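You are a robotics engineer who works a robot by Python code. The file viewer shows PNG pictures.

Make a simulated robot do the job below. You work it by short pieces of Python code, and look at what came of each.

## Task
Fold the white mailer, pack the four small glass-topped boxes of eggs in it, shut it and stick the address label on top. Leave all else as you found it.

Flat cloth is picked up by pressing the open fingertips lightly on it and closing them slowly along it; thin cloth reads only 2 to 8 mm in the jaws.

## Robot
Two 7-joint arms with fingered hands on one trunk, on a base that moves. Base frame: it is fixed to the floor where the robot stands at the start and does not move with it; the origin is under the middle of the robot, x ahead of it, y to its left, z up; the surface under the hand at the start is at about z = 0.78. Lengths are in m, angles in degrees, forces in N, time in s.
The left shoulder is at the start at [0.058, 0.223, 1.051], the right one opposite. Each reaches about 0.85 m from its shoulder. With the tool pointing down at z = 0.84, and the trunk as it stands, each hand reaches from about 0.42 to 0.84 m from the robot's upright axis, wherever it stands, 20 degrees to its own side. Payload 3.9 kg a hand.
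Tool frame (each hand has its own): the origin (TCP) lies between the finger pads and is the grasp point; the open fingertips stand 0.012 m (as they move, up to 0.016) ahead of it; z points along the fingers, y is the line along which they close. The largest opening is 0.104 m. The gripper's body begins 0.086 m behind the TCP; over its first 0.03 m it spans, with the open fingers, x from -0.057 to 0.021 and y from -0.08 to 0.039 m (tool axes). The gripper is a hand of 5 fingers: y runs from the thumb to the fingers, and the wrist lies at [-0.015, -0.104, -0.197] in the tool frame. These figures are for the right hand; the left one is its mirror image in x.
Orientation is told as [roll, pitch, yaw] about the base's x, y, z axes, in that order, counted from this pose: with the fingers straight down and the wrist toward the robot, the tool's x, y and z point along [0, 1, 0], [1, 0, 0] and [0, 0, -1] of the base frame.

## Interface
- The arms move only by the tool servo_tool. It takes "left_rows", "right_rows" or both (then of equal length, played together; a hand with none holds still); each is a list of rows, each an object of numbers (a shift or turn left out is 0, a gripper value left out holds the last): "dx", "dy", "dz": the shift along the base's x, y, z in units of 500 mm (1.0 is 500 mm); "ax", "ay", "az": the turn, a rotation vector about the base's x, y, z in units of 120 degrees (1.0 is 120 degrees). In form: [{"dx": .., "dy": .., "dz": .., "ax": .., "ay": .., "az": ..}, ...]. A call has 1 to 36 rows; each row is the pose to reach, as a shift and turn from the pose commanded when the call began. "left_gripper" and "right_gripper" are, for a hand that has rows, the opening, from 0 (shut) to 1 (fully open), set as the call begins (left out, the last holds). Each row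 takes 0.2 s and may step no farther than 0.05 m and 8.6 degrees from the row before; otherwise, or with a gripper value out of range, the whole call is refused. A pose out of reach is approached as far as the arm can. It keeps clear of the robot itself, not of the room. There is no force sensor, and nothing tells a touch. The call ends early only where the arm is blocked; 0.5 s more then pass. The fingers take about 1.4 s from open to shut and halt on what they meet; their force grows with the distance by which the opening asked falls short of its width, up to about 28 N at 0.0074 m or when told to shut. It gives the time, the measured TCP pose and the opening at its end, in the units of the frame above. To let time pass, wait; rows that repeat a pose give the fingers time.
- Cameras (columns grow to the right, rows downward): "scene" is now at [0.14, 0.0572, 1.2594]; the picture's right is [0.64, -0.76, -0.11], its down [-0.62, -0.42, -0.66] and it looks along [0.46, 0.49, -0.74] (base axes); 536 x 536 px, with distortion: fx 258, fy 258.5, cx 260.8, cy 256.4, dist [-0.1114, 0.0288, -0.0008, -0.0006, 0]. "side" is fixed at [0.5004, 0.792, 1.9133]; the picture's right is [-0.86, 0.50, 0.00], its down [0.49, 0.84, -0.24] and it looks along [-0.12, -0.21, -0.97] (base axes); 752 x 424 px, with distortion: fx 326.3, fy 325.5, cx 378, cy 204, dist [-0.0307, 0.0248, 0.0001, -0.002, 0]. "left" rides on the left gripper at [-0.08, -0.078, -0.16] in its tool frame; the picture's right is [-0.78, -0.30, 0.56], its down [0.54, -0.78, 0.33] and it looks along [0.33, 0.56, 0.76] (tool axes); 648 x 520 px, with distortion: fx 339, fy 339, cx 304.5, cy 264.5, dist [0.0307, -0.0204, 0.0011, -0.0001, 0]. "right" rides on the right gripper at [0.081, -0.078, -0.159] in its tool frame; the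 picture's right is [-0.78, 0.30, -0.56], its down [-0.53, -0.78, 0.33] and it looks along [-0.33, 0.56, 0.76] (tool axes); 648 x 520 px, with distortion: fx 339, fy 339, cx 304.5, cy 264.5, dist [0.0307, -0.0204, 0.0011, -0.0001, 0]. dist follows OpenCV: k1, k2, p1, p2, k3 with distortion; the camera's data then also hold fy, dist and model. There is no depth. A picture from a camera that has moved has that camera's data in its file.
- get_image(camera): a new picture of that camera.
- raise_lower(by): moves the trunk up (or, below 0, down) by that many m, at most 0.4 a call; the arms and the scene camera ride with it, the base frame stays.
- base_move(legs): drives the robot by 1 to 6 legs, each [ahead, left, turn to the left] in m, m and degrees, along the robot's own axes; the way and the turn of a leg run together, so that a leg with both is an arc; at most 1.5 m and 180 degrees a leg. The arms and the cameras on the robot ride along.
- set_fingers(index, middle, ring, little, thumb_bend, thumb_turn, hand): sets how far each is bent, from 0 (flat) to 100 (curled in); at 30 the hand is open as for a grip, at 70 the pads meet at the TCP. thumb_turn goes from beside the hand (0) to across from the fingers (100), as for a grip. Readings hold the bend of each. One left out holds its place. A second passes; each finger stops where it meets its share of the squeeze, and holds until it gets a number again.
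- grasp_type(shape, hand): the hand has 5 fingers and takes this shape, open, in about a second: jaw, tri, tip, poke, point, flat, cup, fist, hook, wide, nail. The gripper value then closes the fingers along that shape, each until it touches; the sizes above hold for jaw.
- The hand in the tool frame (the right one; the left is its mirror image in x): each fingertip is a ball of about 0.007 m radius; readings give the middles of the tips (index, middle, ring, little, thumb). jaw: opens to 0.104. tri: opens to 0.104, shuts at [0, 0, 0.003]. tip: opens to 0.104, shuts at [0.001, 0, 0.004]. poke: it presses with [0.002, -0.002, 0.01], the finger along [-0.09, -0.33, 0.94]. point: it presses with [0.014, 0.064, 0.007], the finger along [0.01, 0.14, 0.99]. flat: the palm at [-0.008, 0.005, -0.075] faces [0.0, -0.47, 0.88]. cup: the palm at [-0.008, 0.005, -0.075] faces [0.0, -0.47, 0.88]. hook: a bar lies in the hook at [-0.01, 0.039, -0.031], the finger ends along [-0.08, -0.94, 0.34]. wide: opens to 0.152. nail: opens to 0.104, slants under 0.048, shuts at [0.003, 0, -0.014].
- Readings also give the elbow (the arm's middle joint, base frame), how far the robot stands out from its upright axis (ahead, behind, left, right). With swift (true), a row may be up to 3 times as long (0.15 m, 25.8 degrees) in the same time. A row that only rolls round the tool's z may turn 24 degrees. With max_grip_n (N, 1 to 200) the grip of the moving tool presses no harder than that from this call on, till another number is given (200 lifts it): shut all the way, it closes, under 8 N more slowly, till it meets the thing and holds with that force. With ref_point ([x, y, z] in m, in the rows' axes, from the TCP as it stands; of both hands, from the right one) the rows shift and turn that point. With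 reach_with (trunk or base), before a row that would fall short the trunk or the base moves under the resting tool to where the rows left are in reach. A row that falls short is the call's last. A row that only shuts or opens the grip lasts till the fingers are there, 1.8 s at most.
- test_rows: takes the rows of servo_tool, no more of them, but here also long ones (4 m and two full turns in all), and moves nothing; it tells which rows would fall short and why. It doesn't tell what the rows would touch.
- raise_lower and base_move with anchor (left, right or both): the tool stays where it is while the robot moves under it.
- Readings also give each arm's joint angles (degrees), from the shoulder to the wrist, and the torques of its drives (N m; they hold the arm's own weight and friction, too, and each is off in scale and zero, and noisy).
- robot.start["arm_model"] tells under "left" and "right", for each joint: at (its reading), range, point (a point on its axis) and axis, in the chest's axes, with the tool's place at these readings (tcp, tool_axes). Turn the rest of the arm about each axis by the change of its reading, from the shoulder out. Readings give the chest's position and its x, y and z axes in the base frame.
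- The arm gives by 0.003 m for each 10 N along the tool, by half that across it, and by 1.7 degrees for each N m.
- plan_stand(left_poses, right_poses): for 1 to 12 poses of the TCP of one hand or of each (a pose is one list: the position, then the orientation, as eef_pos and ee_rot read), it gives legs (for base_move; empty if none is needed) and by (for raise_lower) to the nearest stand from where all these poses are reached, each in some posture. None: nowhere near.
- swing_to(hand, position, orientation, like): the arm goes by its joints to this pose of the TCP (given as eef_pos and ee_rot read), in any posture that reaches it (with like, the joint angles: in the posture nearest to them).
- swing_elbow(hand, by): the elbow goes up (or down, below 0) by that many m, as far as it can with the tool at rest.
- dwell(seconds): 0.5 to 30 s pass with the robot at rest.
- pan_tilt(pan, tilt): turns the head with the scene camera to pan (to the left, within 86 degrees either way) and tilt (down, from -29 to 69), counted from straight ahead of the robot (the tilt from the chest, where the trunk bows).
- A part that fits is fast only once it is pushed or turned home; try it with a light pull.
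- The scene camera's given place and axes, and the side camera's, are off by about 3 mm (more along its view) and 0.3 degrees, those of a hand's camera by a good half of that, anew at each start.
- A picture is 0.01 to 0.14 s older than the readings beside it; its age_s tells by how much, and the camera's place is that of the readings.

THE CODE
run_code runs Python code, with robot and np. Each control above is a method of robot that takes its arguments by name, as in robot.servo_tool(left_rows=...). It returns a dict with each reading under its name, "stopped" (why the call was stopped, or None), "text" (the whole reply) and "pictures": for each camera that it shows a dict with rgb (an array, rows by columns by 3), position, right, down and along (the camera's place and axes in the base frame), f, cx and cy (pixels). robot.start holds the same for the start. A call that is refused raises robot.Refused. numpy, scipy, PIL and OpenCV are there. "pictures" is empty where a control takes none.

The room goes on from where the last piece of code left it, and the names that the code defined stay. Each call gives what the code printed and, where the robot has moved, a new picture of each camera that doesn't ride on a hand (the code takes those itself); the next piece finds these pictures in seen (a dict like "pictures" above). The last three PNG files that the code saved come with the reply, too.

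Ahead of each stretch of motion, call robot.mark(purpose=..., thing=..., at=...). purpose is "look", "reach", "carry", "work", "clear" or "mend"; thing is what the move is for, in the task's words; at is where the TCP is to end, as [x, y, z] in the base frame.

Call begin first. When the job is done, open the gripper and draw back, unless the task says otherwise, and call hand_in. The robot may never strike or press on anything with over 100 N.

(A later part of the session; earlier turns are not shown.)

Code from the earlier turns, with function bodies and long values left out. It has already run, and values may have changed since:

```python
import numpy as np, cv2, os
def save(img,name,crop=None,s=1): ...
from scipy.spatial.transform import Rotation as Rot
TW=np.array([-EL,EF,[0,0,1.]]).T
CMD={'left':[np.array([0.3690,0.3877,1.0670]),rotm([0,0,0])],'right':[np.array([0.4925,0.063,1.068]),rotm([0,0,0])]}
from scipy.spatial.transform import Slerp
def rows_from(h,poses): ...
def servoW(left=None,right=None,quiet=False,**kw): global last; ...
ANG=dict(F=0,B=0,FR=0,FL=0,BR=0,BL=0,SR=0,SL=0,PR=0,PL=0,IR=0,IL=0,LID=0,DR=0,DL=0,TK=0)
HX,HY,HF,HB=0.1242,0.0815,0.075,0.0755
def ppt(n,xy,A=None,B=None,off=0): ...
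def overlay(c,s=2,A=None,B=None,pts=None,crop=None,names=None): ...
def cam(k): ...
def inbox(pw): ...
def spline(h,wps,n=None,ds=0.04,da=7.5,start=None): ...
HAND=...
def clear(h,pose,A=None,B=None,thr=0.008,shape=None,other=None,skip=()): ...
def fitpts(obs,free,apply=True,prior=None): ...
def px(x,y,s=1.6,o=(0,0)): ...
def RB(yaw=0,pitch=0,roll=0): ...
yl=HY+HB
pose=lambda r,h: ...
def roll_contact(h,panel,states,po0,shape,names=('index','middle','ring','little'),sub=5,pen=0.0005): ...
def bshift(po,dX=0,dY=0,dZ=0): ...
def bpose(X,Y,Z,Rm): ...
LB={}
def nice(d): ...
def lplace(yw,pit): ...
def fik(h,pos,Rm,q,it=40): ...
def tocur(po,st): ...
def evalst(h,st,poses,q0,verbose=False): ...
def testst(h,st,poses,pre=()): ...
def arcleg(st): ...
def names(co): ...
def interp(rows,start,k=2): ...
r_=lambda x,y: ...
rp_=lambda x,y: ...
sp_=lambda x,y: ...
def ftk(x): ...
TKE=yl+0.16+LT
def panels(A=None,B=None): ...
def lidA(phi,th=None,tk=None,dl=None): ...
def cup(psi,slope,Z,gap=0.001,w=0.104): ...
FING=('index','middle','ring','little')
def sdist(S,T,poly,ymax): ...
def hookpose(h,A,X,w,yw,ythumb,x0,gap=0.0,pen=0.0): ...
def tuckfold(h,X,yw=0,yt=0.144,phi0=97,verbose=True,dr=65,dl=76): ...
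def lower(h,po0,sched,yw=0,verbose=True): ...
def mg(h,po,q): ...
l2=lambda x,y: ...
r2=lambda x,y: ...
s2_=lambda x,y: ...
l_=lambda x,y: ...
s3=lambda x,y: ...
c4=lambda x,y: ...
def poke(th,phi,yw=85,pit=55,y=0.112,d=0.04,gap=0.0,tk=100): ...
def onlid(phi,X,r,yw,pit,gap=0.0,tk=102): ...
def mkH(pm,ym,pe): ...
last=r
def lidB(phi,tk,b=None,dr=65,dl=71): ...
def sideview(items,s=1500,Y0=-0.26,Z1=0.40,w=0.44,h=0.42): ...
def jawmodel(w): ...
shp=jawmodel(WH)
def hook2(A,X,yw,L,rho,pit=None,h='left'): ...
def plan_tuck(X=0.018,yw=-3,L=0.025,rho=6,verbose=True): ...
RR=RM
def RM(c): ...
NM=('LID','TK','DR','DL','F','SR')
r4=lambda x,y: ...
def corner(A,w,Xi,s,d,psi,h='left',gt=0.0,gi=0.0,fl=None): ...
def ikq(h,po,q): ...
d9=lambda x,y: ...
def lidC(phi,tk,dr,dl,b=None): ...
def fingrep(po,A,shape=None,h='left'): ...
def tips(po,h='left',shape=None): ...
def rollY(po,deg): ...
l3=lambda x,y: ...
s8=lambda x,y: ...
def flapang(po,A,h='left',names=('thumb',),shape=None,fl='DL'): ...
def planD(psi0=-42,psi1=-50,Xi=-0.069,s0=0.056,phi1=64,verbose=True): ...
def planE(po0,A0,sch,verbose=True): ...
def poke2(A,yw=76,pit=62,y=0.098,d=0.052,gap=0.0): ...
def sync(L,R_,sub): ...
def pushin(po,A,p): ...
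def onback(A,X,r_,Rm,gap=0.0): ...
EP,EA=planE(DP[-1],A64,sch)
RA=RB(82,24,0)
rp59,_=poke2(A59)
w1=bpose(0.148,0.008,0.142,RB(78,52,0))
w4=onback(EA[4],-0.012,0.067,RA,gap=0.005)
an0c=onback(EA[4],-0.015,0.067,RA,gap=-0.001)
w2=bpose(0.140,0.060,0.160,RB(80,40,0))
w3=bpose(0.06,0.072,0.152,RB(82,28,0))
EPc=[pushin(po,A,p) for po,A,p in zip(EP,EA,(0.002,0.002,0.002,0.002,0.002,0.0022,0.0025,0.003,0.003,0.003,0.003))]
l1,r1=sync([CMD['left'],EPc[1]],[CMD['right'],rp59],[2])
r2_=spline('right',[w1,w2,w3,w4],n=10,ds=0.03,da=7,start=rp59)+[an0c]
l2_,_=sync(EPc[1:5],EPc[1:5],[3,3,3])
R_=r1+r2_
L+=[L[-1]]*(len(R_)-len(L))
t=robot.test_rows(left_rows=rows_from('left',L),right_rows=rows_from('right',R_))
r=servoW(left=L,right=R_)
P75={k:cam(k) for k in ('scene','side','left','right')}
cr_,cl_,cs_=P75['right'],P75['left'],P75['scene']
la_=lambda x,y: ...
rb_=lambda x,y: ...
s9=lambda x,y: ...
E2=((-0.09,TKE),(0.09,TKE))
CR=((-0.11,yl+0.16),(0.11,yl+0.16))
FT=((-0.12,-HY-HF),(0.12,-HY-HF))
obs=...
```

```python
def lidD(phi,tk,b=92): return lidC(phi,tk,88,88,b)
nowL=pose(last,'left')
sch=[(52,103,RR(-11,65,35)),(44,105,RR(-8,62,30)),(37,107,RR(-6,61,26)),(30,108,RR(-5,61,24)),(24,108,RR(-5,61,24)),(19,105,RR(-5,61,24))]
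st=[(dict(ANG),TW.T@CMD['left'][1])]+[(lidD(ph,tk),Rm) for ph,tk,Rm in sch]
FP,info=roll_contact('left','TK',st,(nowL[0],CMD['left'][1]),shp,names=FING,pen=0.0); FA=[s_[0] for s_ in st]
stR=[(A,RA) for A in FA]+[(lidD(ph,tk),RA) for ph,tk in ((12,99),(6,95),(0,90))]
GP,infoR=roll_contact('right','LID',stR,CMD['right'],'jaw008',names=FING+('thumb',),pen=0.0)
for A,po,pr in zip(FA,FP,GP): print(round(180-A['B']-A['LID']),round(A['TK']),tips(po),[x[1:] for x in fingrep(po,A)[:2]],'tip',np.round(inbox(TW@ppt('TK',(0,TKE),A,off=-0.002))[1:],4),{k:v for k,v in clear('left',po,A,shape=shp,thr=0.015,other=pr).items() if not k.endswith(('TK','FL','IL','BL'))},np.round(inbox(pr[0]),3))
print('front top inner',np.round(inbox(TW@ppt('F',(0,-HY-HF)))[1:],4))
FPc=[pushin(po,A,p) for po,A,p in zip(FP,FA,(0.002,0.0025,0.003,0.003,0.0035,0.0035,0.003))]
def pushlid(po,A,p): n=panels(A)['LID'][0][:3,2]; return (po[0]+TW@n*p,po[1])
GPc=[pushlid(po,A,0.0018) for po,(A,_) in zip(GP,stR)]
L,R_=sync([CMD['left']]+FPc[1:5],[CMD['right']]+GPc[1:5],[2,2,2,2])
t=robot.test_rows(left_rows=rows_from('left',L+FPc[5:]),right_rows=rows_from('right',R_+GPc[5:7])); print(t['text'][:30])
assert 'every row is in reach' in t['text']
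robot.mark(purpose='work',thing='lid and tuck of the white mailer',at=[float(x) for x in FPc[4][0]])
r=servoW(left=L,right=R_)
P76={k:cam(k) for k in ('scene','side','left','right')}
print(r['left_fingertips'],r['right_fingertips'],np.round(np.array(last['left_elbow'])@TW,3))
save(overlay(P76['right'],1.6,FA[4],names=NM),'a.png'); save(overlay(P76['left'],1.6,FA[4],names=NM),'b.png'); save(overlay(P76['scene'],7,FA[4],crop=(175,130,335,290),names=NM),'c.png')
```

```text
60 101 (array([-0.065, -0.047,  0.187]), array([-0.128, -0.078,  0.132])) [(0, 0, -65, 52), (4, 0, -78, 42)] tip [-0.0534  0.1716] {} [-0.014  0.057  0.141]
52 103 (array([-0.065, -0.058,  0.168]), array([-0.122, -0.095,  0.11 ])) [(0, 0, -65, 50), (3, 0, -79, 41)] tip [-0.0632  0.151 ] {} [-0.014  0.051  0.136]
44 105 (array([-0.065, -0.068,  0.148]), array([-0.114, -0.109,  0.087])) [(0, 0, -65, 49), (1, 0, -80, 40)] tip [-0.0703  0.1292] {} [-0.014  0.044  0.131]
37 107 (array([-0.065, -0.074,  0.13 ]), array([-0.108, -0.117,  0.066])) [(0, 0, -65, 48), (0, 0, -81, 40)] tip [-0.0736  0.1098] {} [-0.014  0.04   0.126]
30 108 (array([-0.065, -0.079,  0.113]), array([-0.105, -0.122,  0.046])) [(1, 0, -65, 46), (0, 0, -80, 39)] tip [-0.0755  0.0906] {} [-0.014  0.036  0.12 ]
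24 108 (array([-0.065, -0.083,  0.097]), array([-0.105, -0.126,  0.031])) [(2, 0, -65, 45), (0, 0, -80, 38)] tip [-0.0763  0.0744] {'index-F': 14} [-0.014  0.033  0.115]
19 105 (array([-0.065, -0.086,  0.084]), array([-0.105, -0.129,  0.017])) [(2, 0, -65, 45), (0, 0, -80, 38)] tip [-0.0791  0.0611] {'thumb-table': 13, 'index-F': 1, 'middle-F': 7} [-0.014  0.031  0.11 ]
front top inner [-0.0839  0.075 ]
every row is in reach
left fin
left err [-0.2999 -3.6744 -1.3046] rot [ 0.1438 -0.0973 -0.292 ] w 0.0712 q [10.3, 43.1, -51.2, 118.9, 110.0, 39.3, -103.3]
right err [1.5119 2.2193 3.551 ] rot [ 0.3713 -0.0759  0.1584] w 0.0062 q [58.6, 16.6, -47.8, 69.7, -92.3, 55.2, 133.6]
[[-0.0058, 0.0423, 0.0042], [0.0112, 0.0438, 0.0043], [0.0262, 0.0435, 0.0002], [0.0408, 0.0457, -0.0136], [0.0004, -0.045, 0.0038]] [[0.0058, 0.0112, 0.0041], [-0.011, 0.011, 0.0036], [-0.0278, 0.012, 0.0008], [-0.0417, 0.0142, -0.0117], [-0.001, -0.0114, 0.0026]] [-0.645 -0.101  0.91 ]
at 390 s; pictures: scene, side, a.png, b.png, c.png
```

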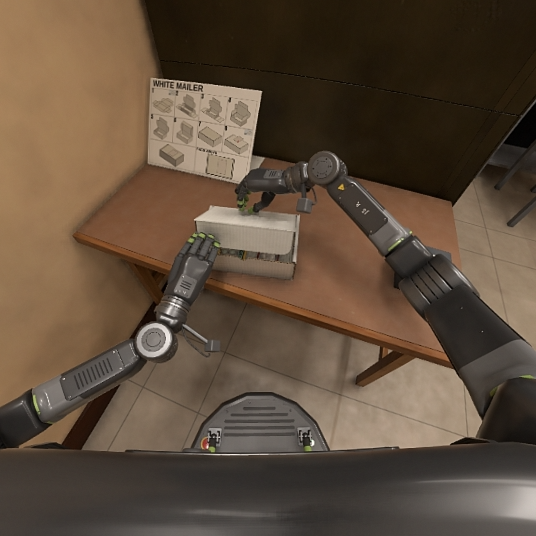

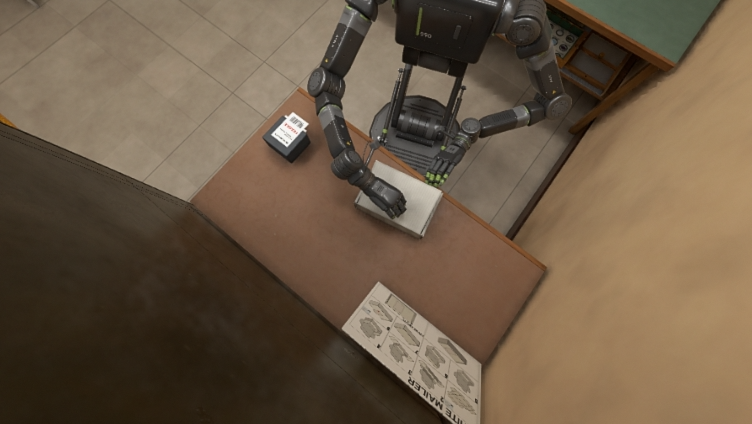

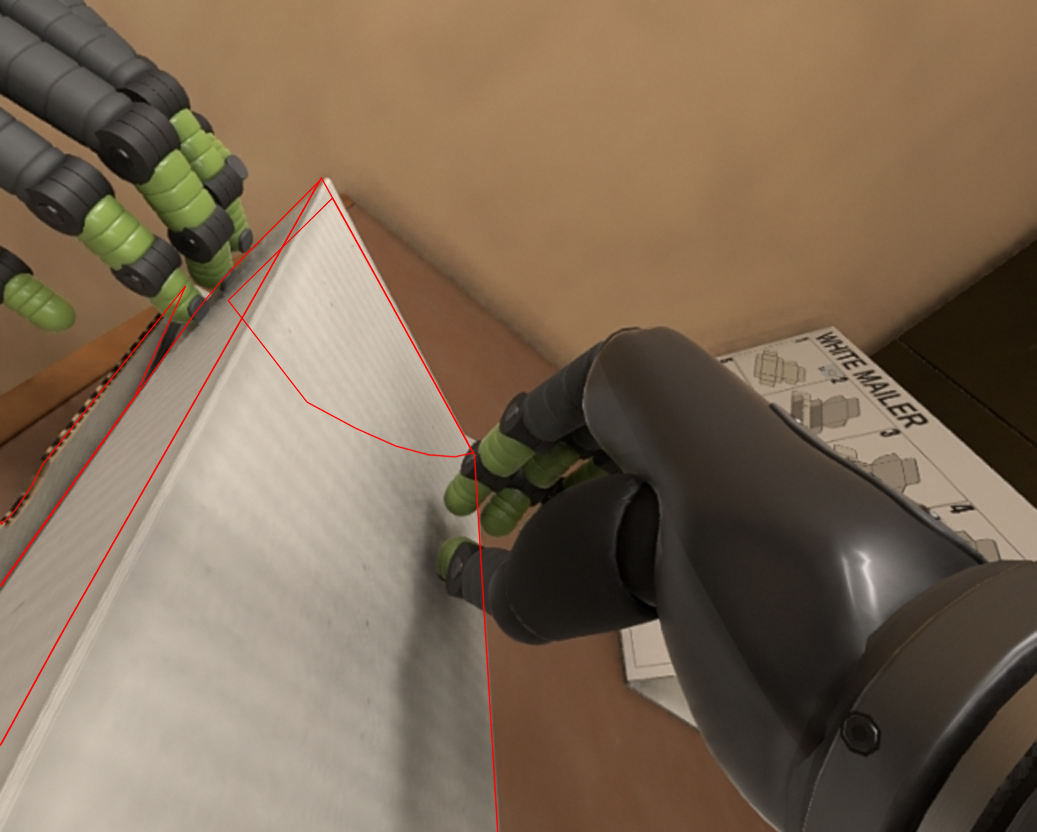

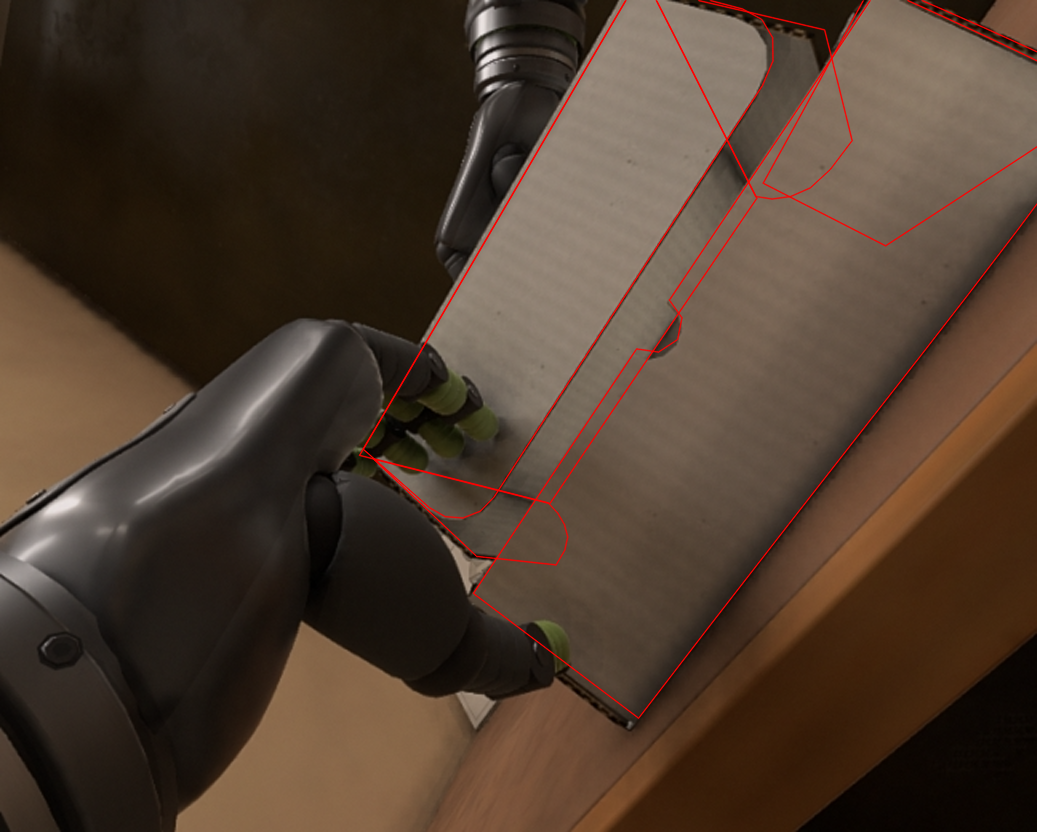

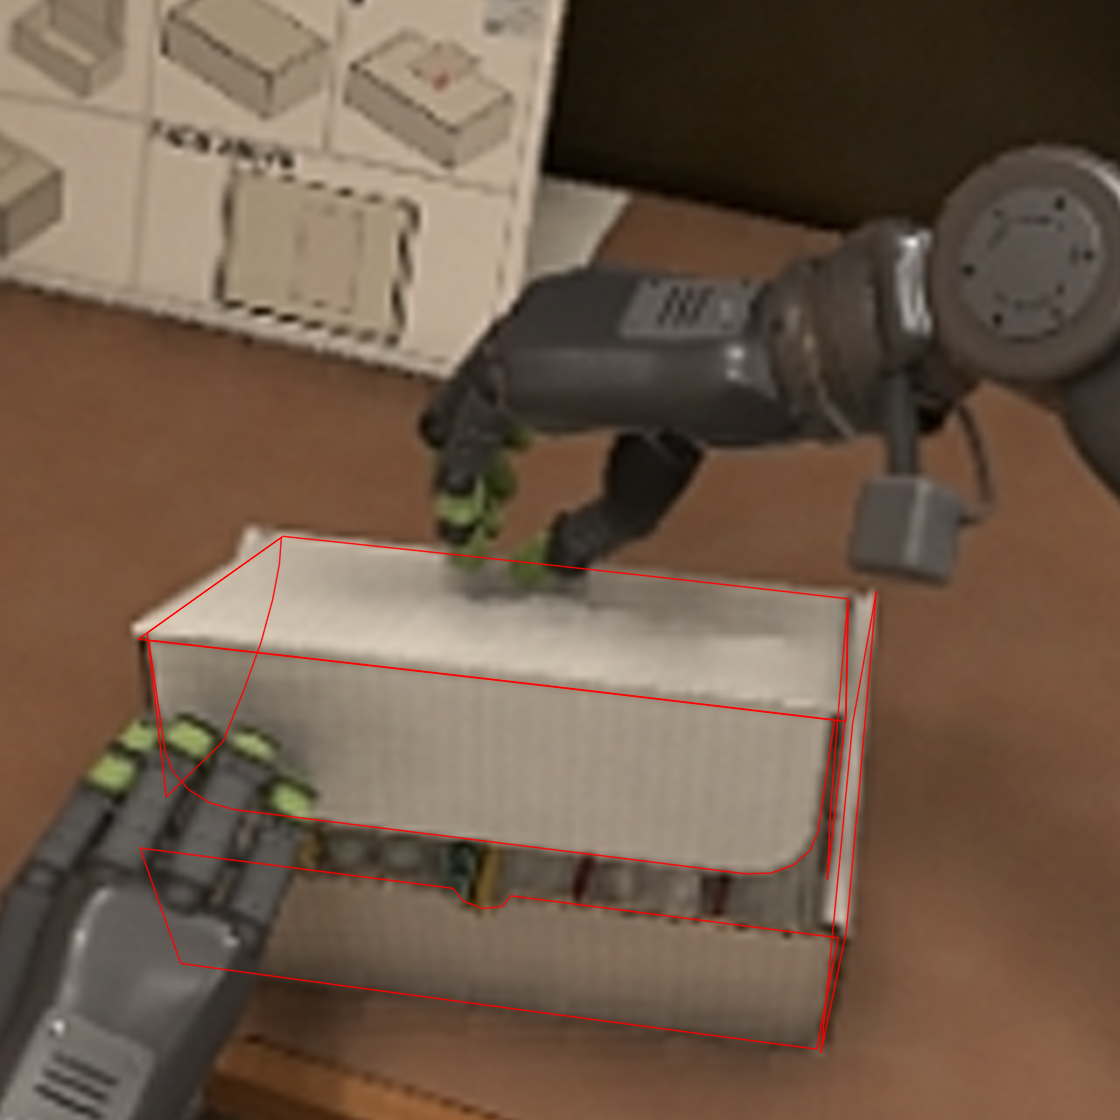

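```python
def lerp(a,b,f): return (a[0]*(1-f)+b[0]*f,Slerp([0,1],Rot.from_matrix([a[1],b[1]]))(f).as_matrix())
Lend=lerp(FPc[5],FPc[6],0.82); Lend=bshift(Lend,0,0.001,0)
GPc=[pushlid(po,A,0.0035) for po,(A,_) in zip(GP,stR)]
Rend=lerp(GPc[5],GPc[6],0.85)
L,R_=sync([CMD['left'],FPc[5],Lend],[CMD['right'],GPc[5],Rend],[2,2])
robot.mark(purpose='work',thing='lid and tuck of the white mailer',at=[float(x) for x in Lend[0]])
r=servoW(left=L,right=R_)
P77={k:cam(k) for k in ('scene','side','left','right')}
A77=lidD(20,106)
print(r['left_fingertips'],r['right_fingertips'])
save(P77['right'],'a.png',s=1.6); save(P77['left'],'b.png',s=1.6); save(overlay(P77['scene'],7,A77,crop=(175,150,335,290),names=NM),'c.png')
```

```text
left err [ 0.4147 -3.4526 -1.8599] rot [ 0.0553 -0.0508 -0.292 ] w 0.071 q [8.3, 42.0, -51.9, 115.2, 102.9, 39.3, -97.4]
right err [1.6356 1.302  4.8381] rot [0.4558 0.0302 0.2174] w 0.0082 q [57.4, 16.9, -48.0, 70.4, -92.5, 54.3, 133.1]
[[-0.0058, 0.0437, 0.0046], [0.011, 0.0435, 0.004], [0.0262, 0.0435, 0.0002], [0.0408, 0.0457, -0.0136], [0.0004, -0.045, 0.0038]] [[0.0058, 0.0112, 0.0041], [-0.011, 0.011, 0.0036], [-0.0278, 0.012, 0.0008], [-0.0417, 0.0142, -0.0117], [-0.0003, -0.0113, 0.0022]]
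at 391 s; pictures: scene, side, a.png, b.png, c.png
```

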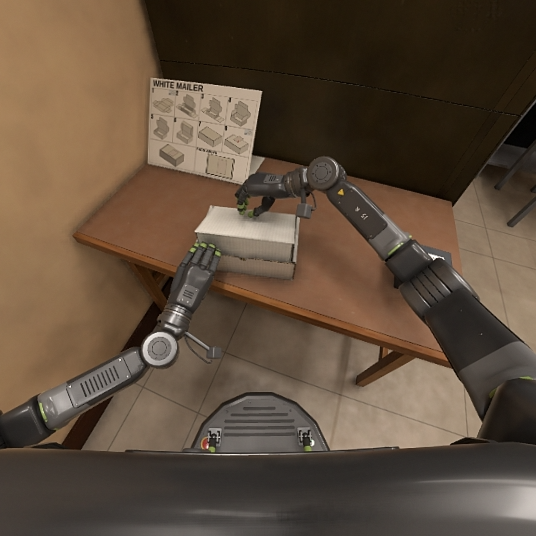

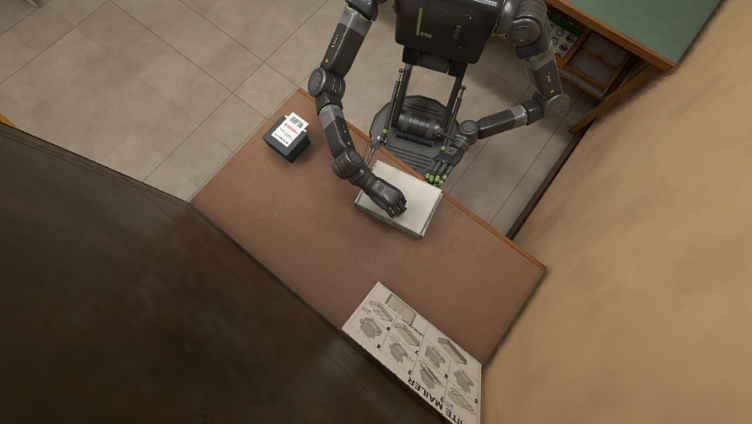

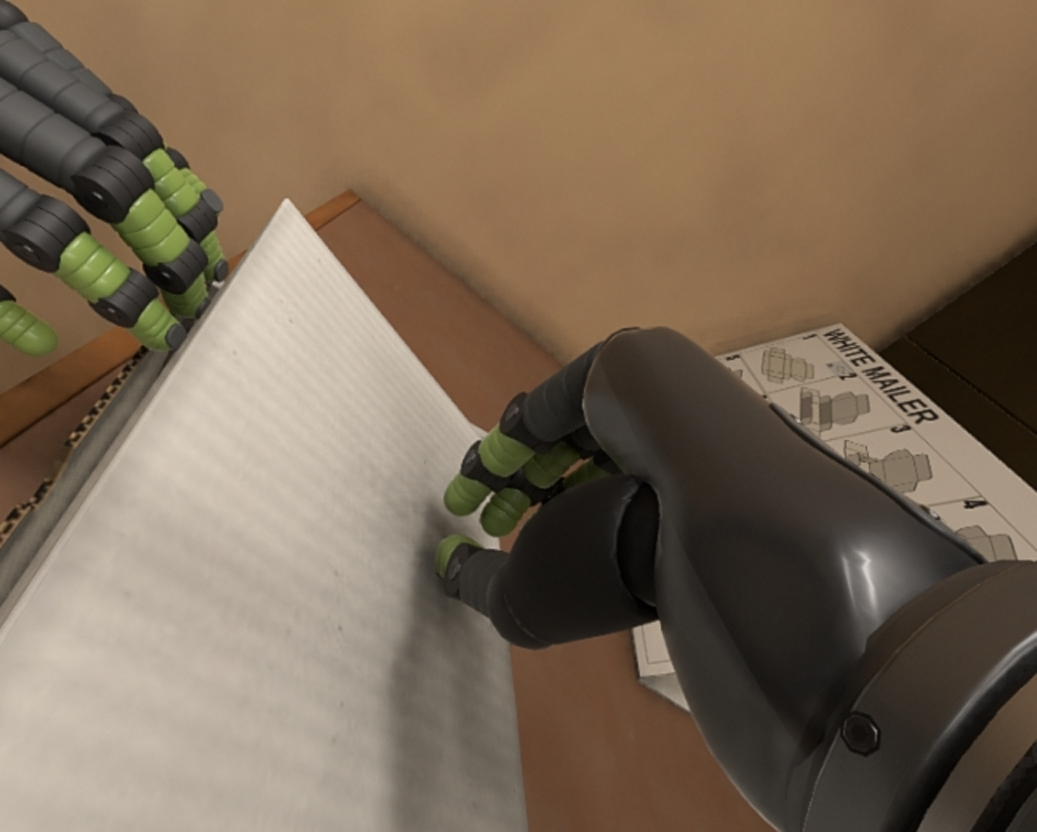

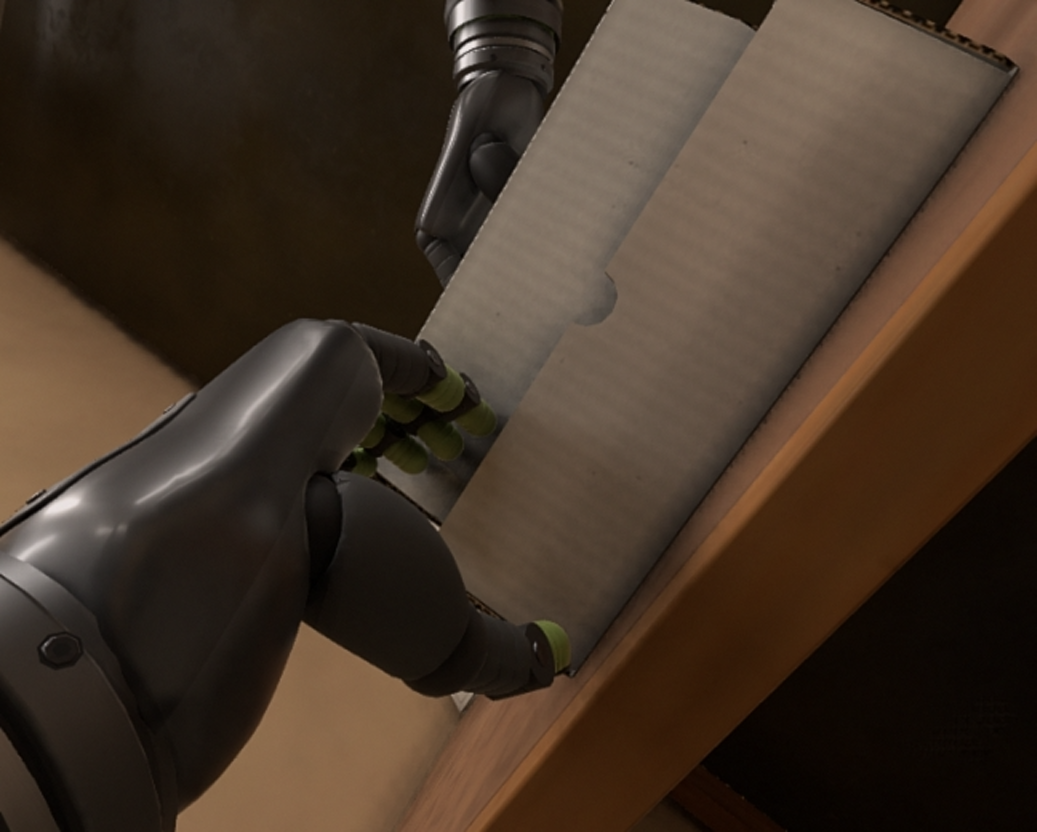

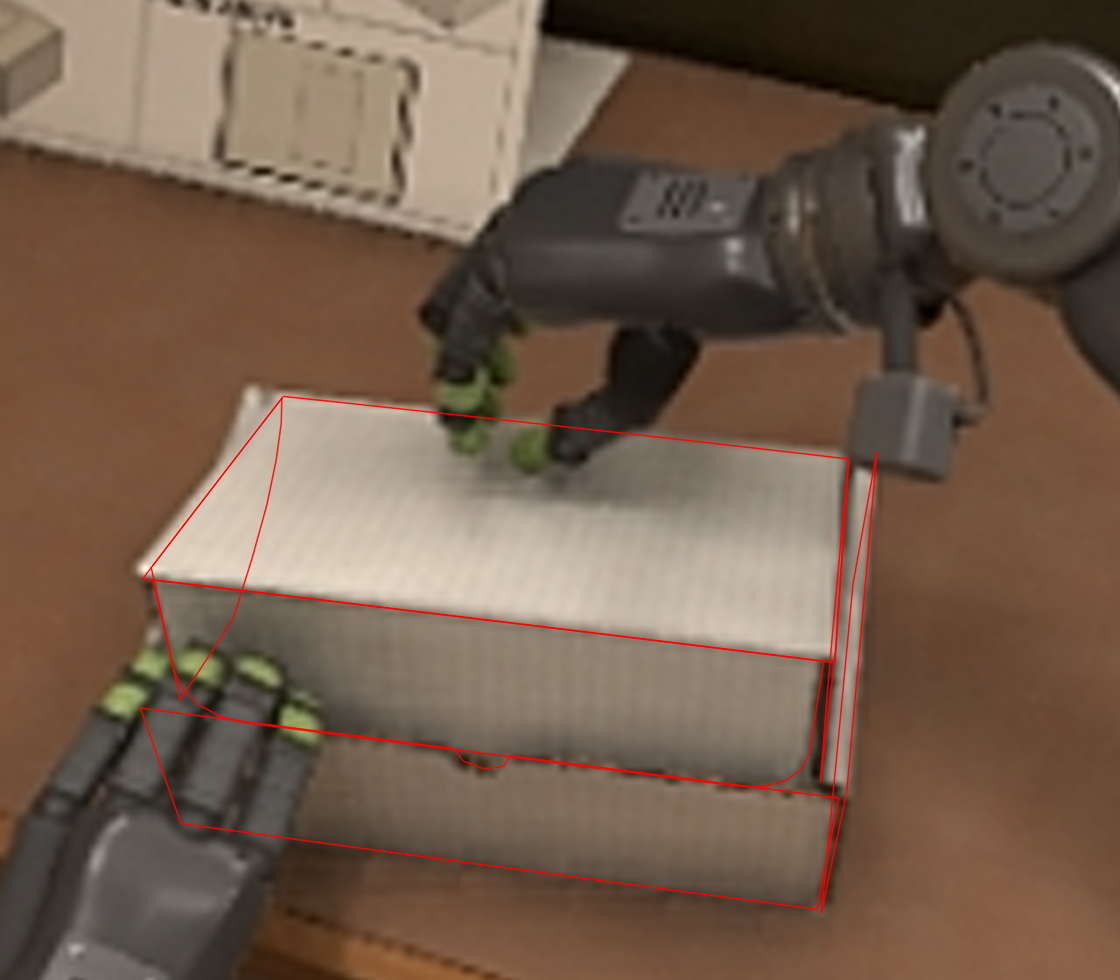

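```python
Lb=[bshift(CMD['left'],0,-0.007,0),bshift(CMD['left'],0,-0.016,0.003),bshift(CMD['left'],0,-0.026,0.014),bshift(CMD['left'],0,-0.030,0.030)]
Ashut=lidD(-2,88); shut=pushlid(onback(Ashut,-0.015,0.05,RA),Ashut,0.004)
print([np.round(inbox(p[0]),4) for p in GPc[6:]],np.round(inbox(shut[0]),4))
fin=bshift(GPc[9],0,0,-0.0025)
_,R_=sync([CMD['right']]+GPc[6:9]+[fin],[CMD['right']]+GPc[6:9]+[fin],[2,2,2,2])
robot.mark(purpose='work',thing='lid of the white mailer',at=[float(x) for x in fin[0]])
r=servoW(left=Lb,right=R_)
P78={k:cam(k) for k in ('scene','side','left','right')}
A78=lidD(0,90)
print(r['right_fingertips'])
save(overlay(P78['right'],1.6,A78,names=NM),'a.png'); save(overlay(P78['left'],1.6,A78,names=('LID','F')),'b.png'); save(P78['scene'],'c.png',crop=(175,150,335,290),s=7)
```

```text
[array([-0.0141,  0.0299,  0.1068]), array([-0.0141,  0.0284,  0.1002]), array([-0.0141,  0.0278,  0.0946]), array([-0.0141,  0.0278,  0.0891])] [-0.0138  0.0284  0.0868]
left err [ 0.3428 -0.3018  0.5401] rot [ 0.2034 -0.1989 -0.3704] w 0.0711 q [5.3, 45.8, -50.8, 124.1, 107.5, 41.7, -103.4]
right err [ 0.7893 -2.9917  5.1019] rot [-0.0912 -0.006   0.3615] w 0.0074 q [55.4, 16.7, -48.4, 69.9, -92.3, 53.2, 131.5]
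[[0.0058, 0.0112, 0.0041], [-0.011, 0.011, 0.0036], [-0.0278, 0.012, 0.0008], [-0.0417, 0.0142, -0.0117], [0.0007, -0.0113, 0.0033]]
at 394 s; pictures: scene, side, a.png, b.png, c.png
```

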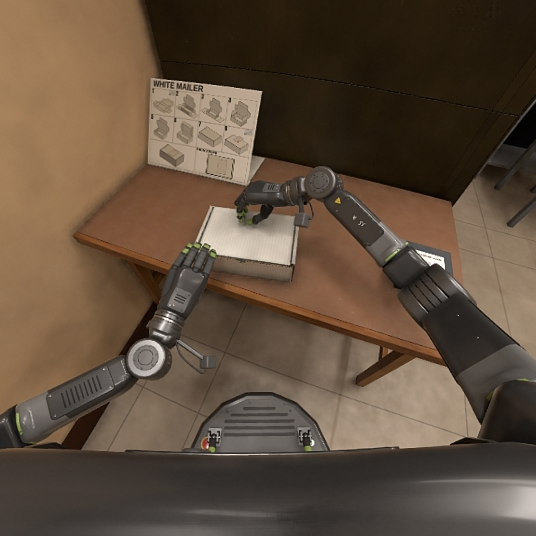

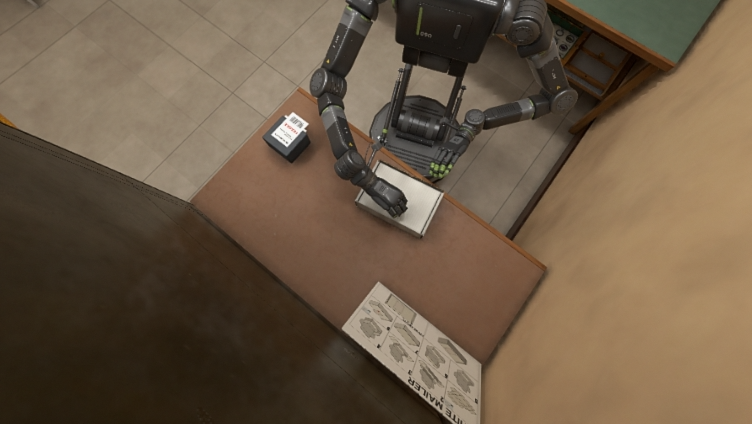

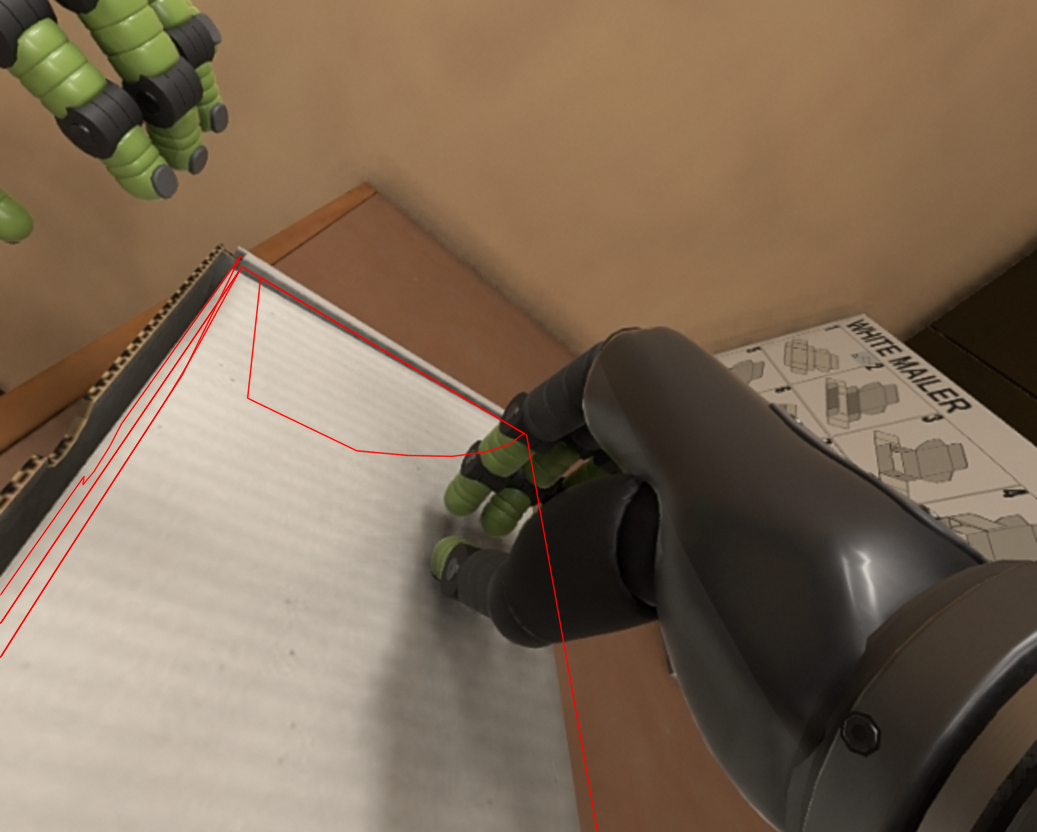

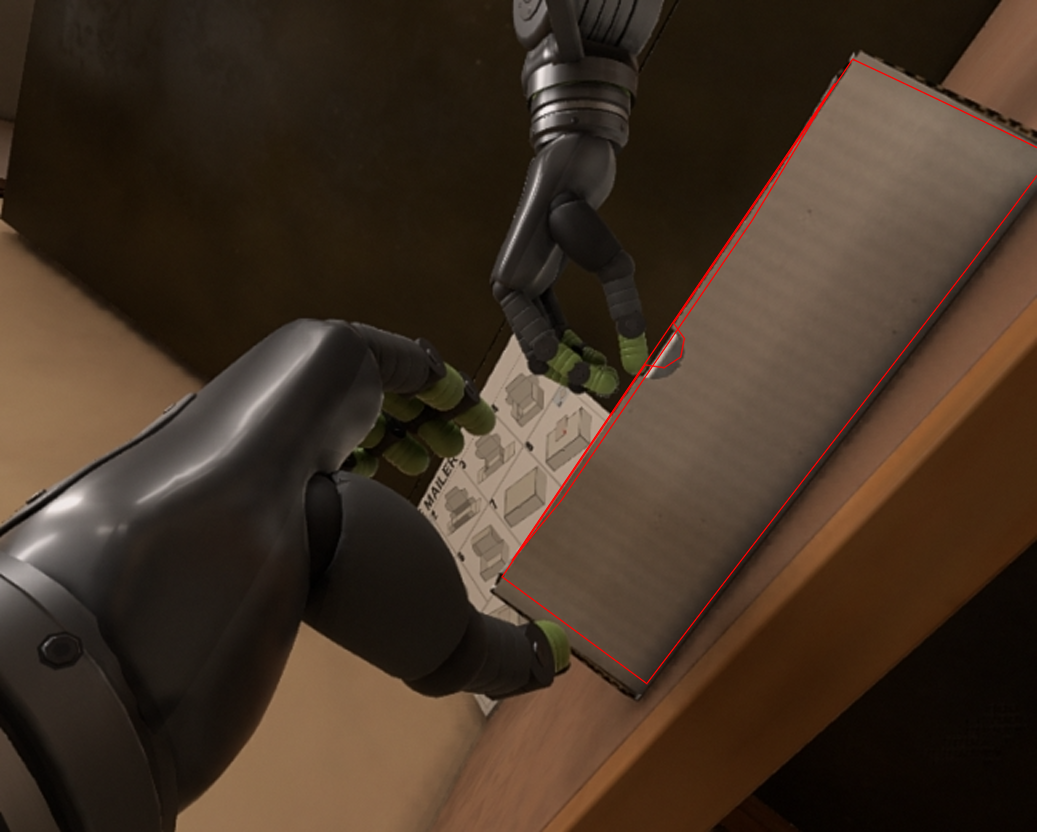

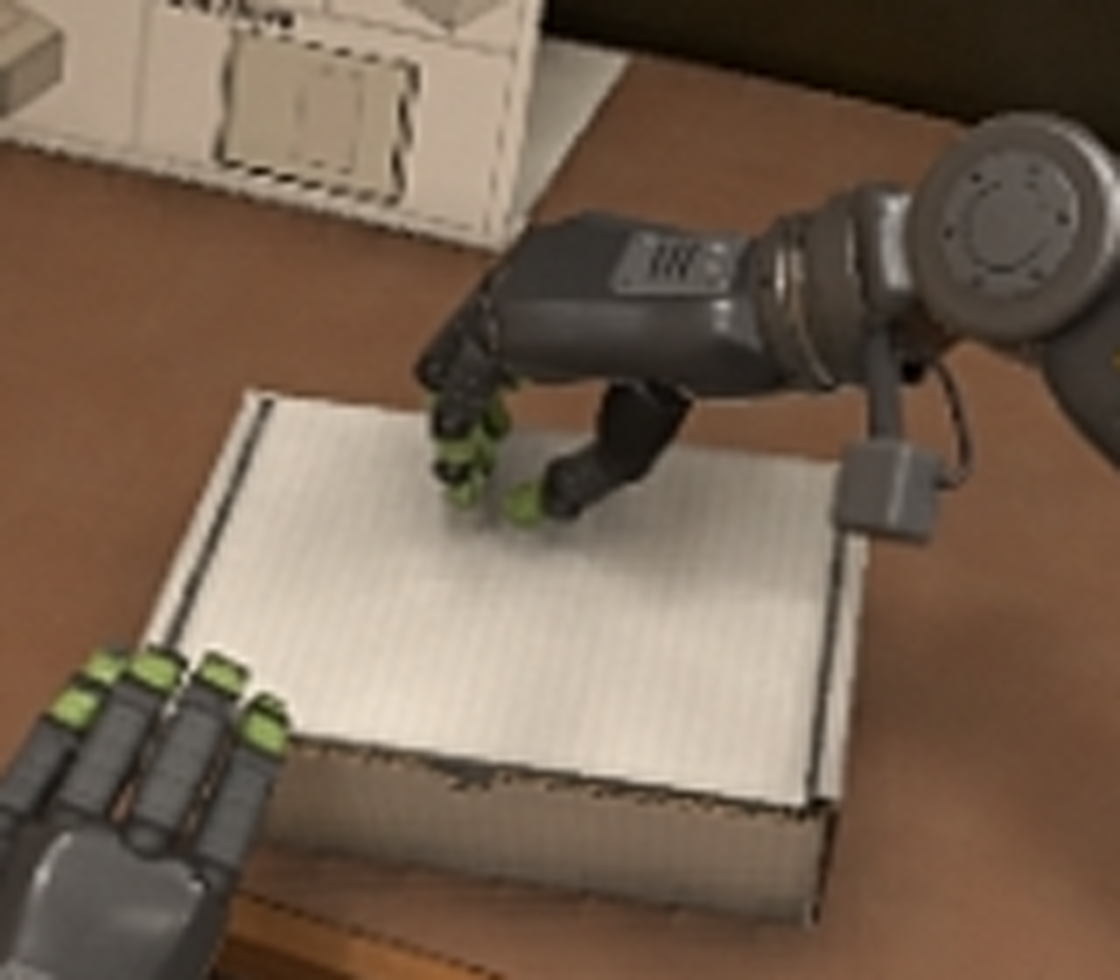

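```python
last=robot.dwell(seconds=2.0)
up1=[bshift(CMD['right'],0.0,-0.001,0.005),bshift(CMD['right'],0.002,-0.002,0.013)]
robot.mark(purpose='clear',thing='lid of the white mailer',at=[float(x) for x in up1[-1][0]])
r=servoW(right=up1)
P79={k:cam(k) for k in ('scene','side','left','right')}
save(P79['right'],'a.png',s=1.6); save(P79['left'],'b.png',s=1.6); save(P79['scene'],'c.png',crop=(175,150,335,290),s=7)
```

```text
right err [0.5377 0.634  0.2019] rot [ 0.1043 -0.1936  0.2803] w 0.0089 q [55.9, 17.4, -48.4, 71.4, -92.6, 53.5, 132.9]
at 397 s; pictures: scene, side, a.png, b.png, c.png
```

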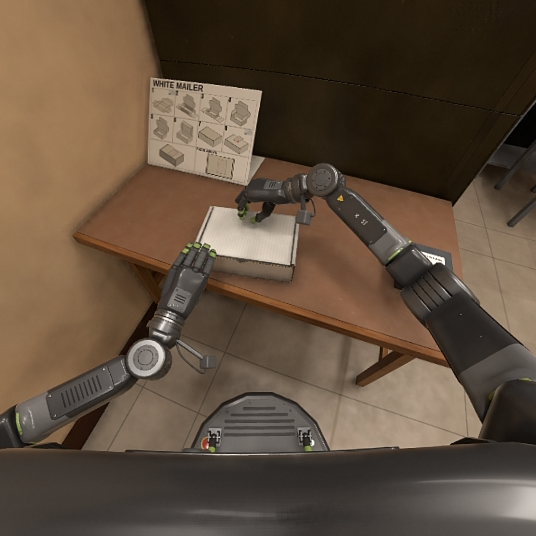

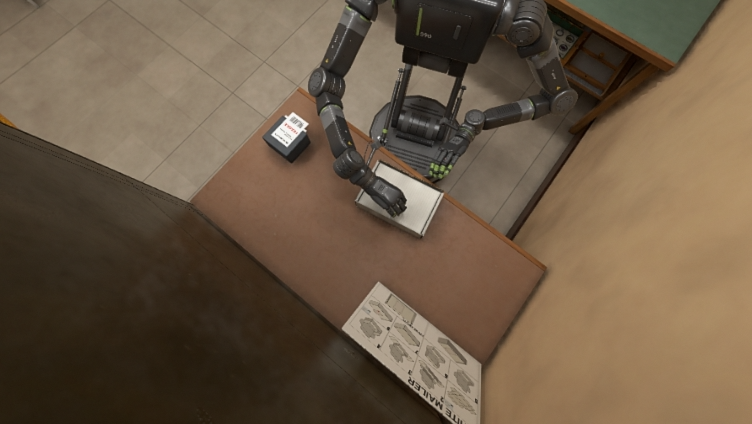

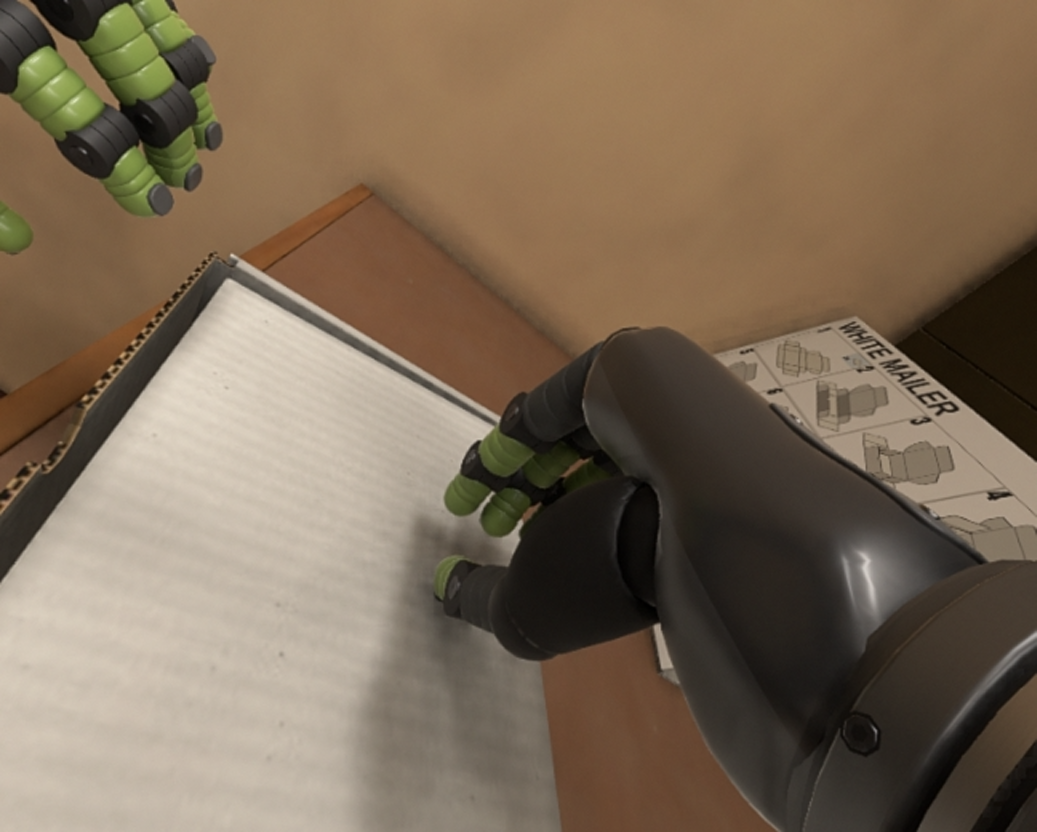

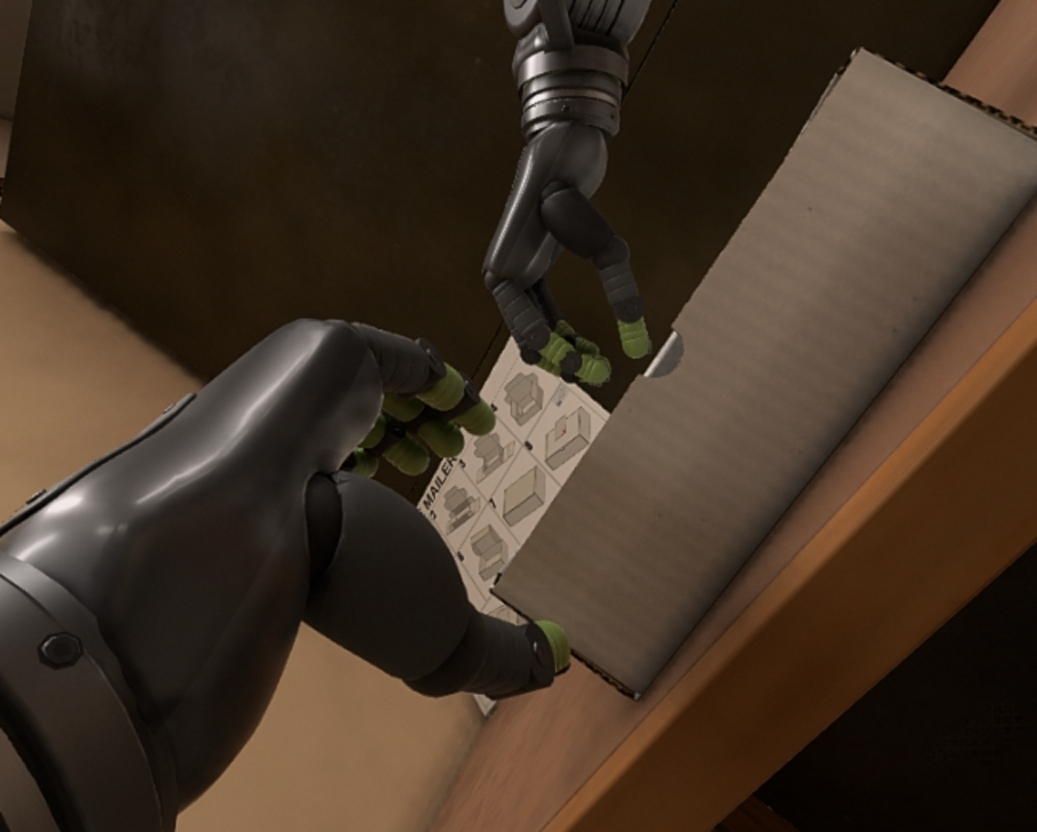

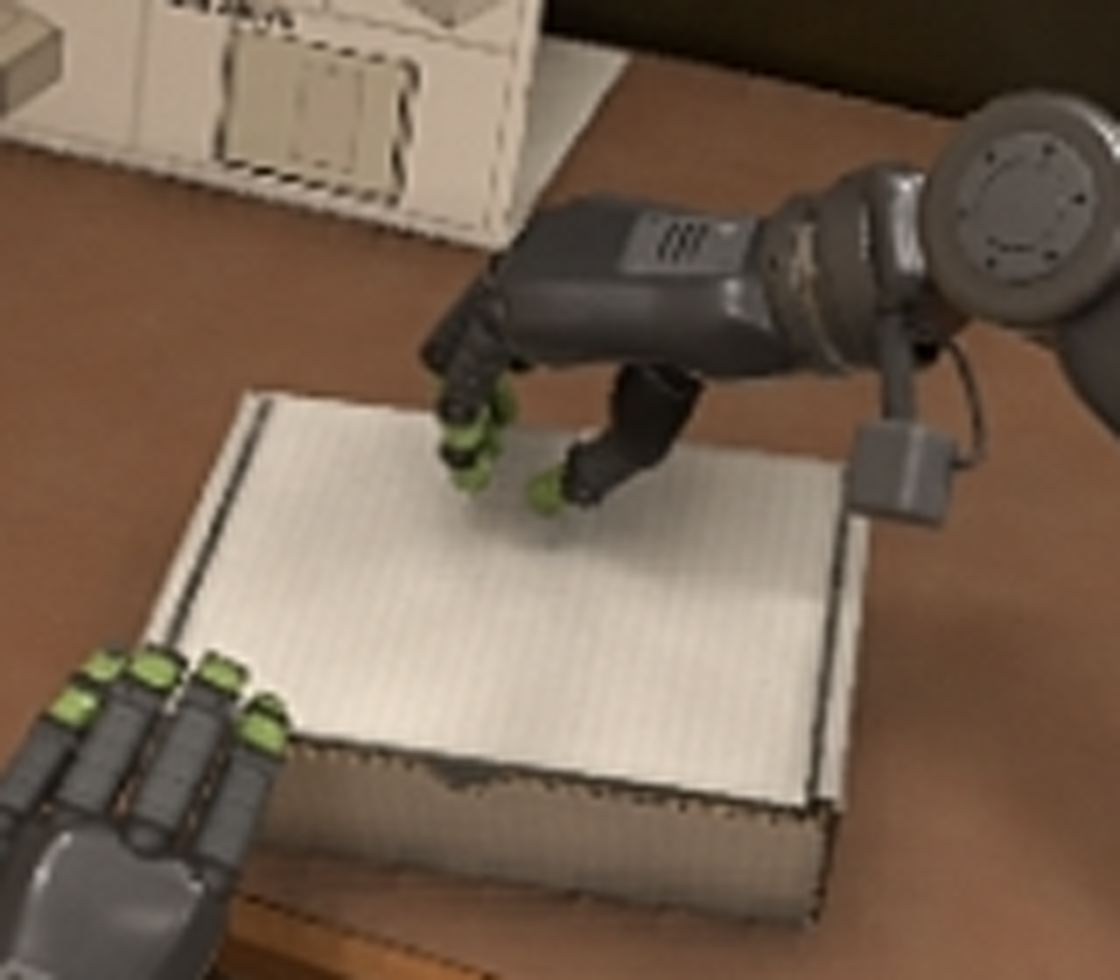

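```python
cr_,cl_,cs_=P79['right'],P79['left'],P79['scene']; s7=lambda x,y:px(x,y,7,(175,150))
ANG.update(lidD(-2,88)); ANG['F']=86
OUT=lambda x,y:(x,y,-0.002)
obs=[(cr_,l_(229,278),'LID',OUT(-0.1142,yl+0.16)),(cr_,l_(60,495),'LID',OUT(-0.1,yl+0.16),OUT(0.1,yl+0.16)),(cr_,l_(400,376),'LID',OUT(-0.1142,yl),OUT(-0.1142,yl+0.16)),(cr_,l_(550,735),'LID',OUT(-0.1,yl),OUT(0.1,yl)),
     (cr_,l_(213,254),'F',(-0.1225,-HY-HF)),(cr_,l_(120,362),'F',*FT),(cr_,l_(232,256),'SL',(-0.2017,-0.0828)),
     (cl_,l_(861,48),'F',OUT(0.1225,-HY-HF)),(cl_,l_(496,590),'F',OUT(-0.1225,-HY-HF)),(cl_,l_(640,696),'F',OUT(-0.1225,-HY)),(cl_,l_(850,430),'F',OUT(-0.1,-HY),OUT(0.1,-HY)),
     (cs_,s7(808,805),'LID',OUT(0.1142,yl+0.16)),(cs_,s7(400,746),'LID',OUT(-0.1,yl+0.16),OUT(0.1,yl+0.16)),(cs_,s7(272,399),'LID',OUT(-0.1142,yl)),(cs_,s7(780,458),'LID',OUT(-0.1,yl),OUT(0.1,yl)),(cs_,s7(832,822),'F',(0.1225,-HY-HF)),(cs_,s7(815,925),'F',(0.1225,-HY)),(cs_,s7(246,390),'SL',(-0.2017,0.0828))]
fitpts(obs,['u','v','yaw','B','LID','F'],prior=[6,6,2,3,5,4])
print('phi',180-ANG['B']-ANG['LID'],[np.round(inbox(TW@ppt('LID',(0,yl+y),off=-0.002)),4) for y in (0,0.08,0.16)])
print(LB)
save(overlay(cs_,7,crop=(175,150,335,290),names=('LID','F','SR','SL')),'c.png'); save(overlay(cr_,1.6,names=('LID','F','SL')),'a.png'); save(P79['side'],'b.png',crop=(250,95,330,175),s=10)
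```

```text
{'u': -0.4308, 'v': 0.4858, 'yaw': 10.8235, 'B': 91.6207, 'LID': 90.9784, 'F': 85.177} res [-2.4 -0.6  1.1 -2.5  1.7  2.2 -2.2  0.8  2.2 -3.7  0.9 -2.2 -1.4 -1.   1.9 -0.8 -0.1 -1.1  0.2 -0.6  0.6 -0.6  0.4 -1.1  0.  -1.5 -0.3  0.5 -0.6]
phi -2.5990742532748072 [array([0.    , 0.0793, 0.0775]), array([ 0.    , -0.0006,  0.0738]), array([ 0.    , -0.0806,  0.0702])]
{'NL': array([-0.0079,  0.4743,  0.8461]), 'NR': array([0.0644, 0.4695, 0.8567]), 'FL': array([-0.013 ,  0.5866,  0.8524]), 'FR': array([0.0634, 0.587 , 0.8517]), 'lipL': array([-0.0207,  0.4989,  0.8463]), 'lipR': array([0.0762, 0.4942, 0.8562]), 'topNL': array([-0.0289,  0.5065,  0.8459]), 'topFL': array([-0.0324,  0.6133,  0.8504]), 'topFR': array([0.085 , 0.6144, 0.8497]), 'topNR': array([0.0856, 0.5038, 0.8532]), 'botNL': array([-0.0294,  0.508 ,  0.7739])}
at 397 s; pictures: c.png, a.png, b.png
```

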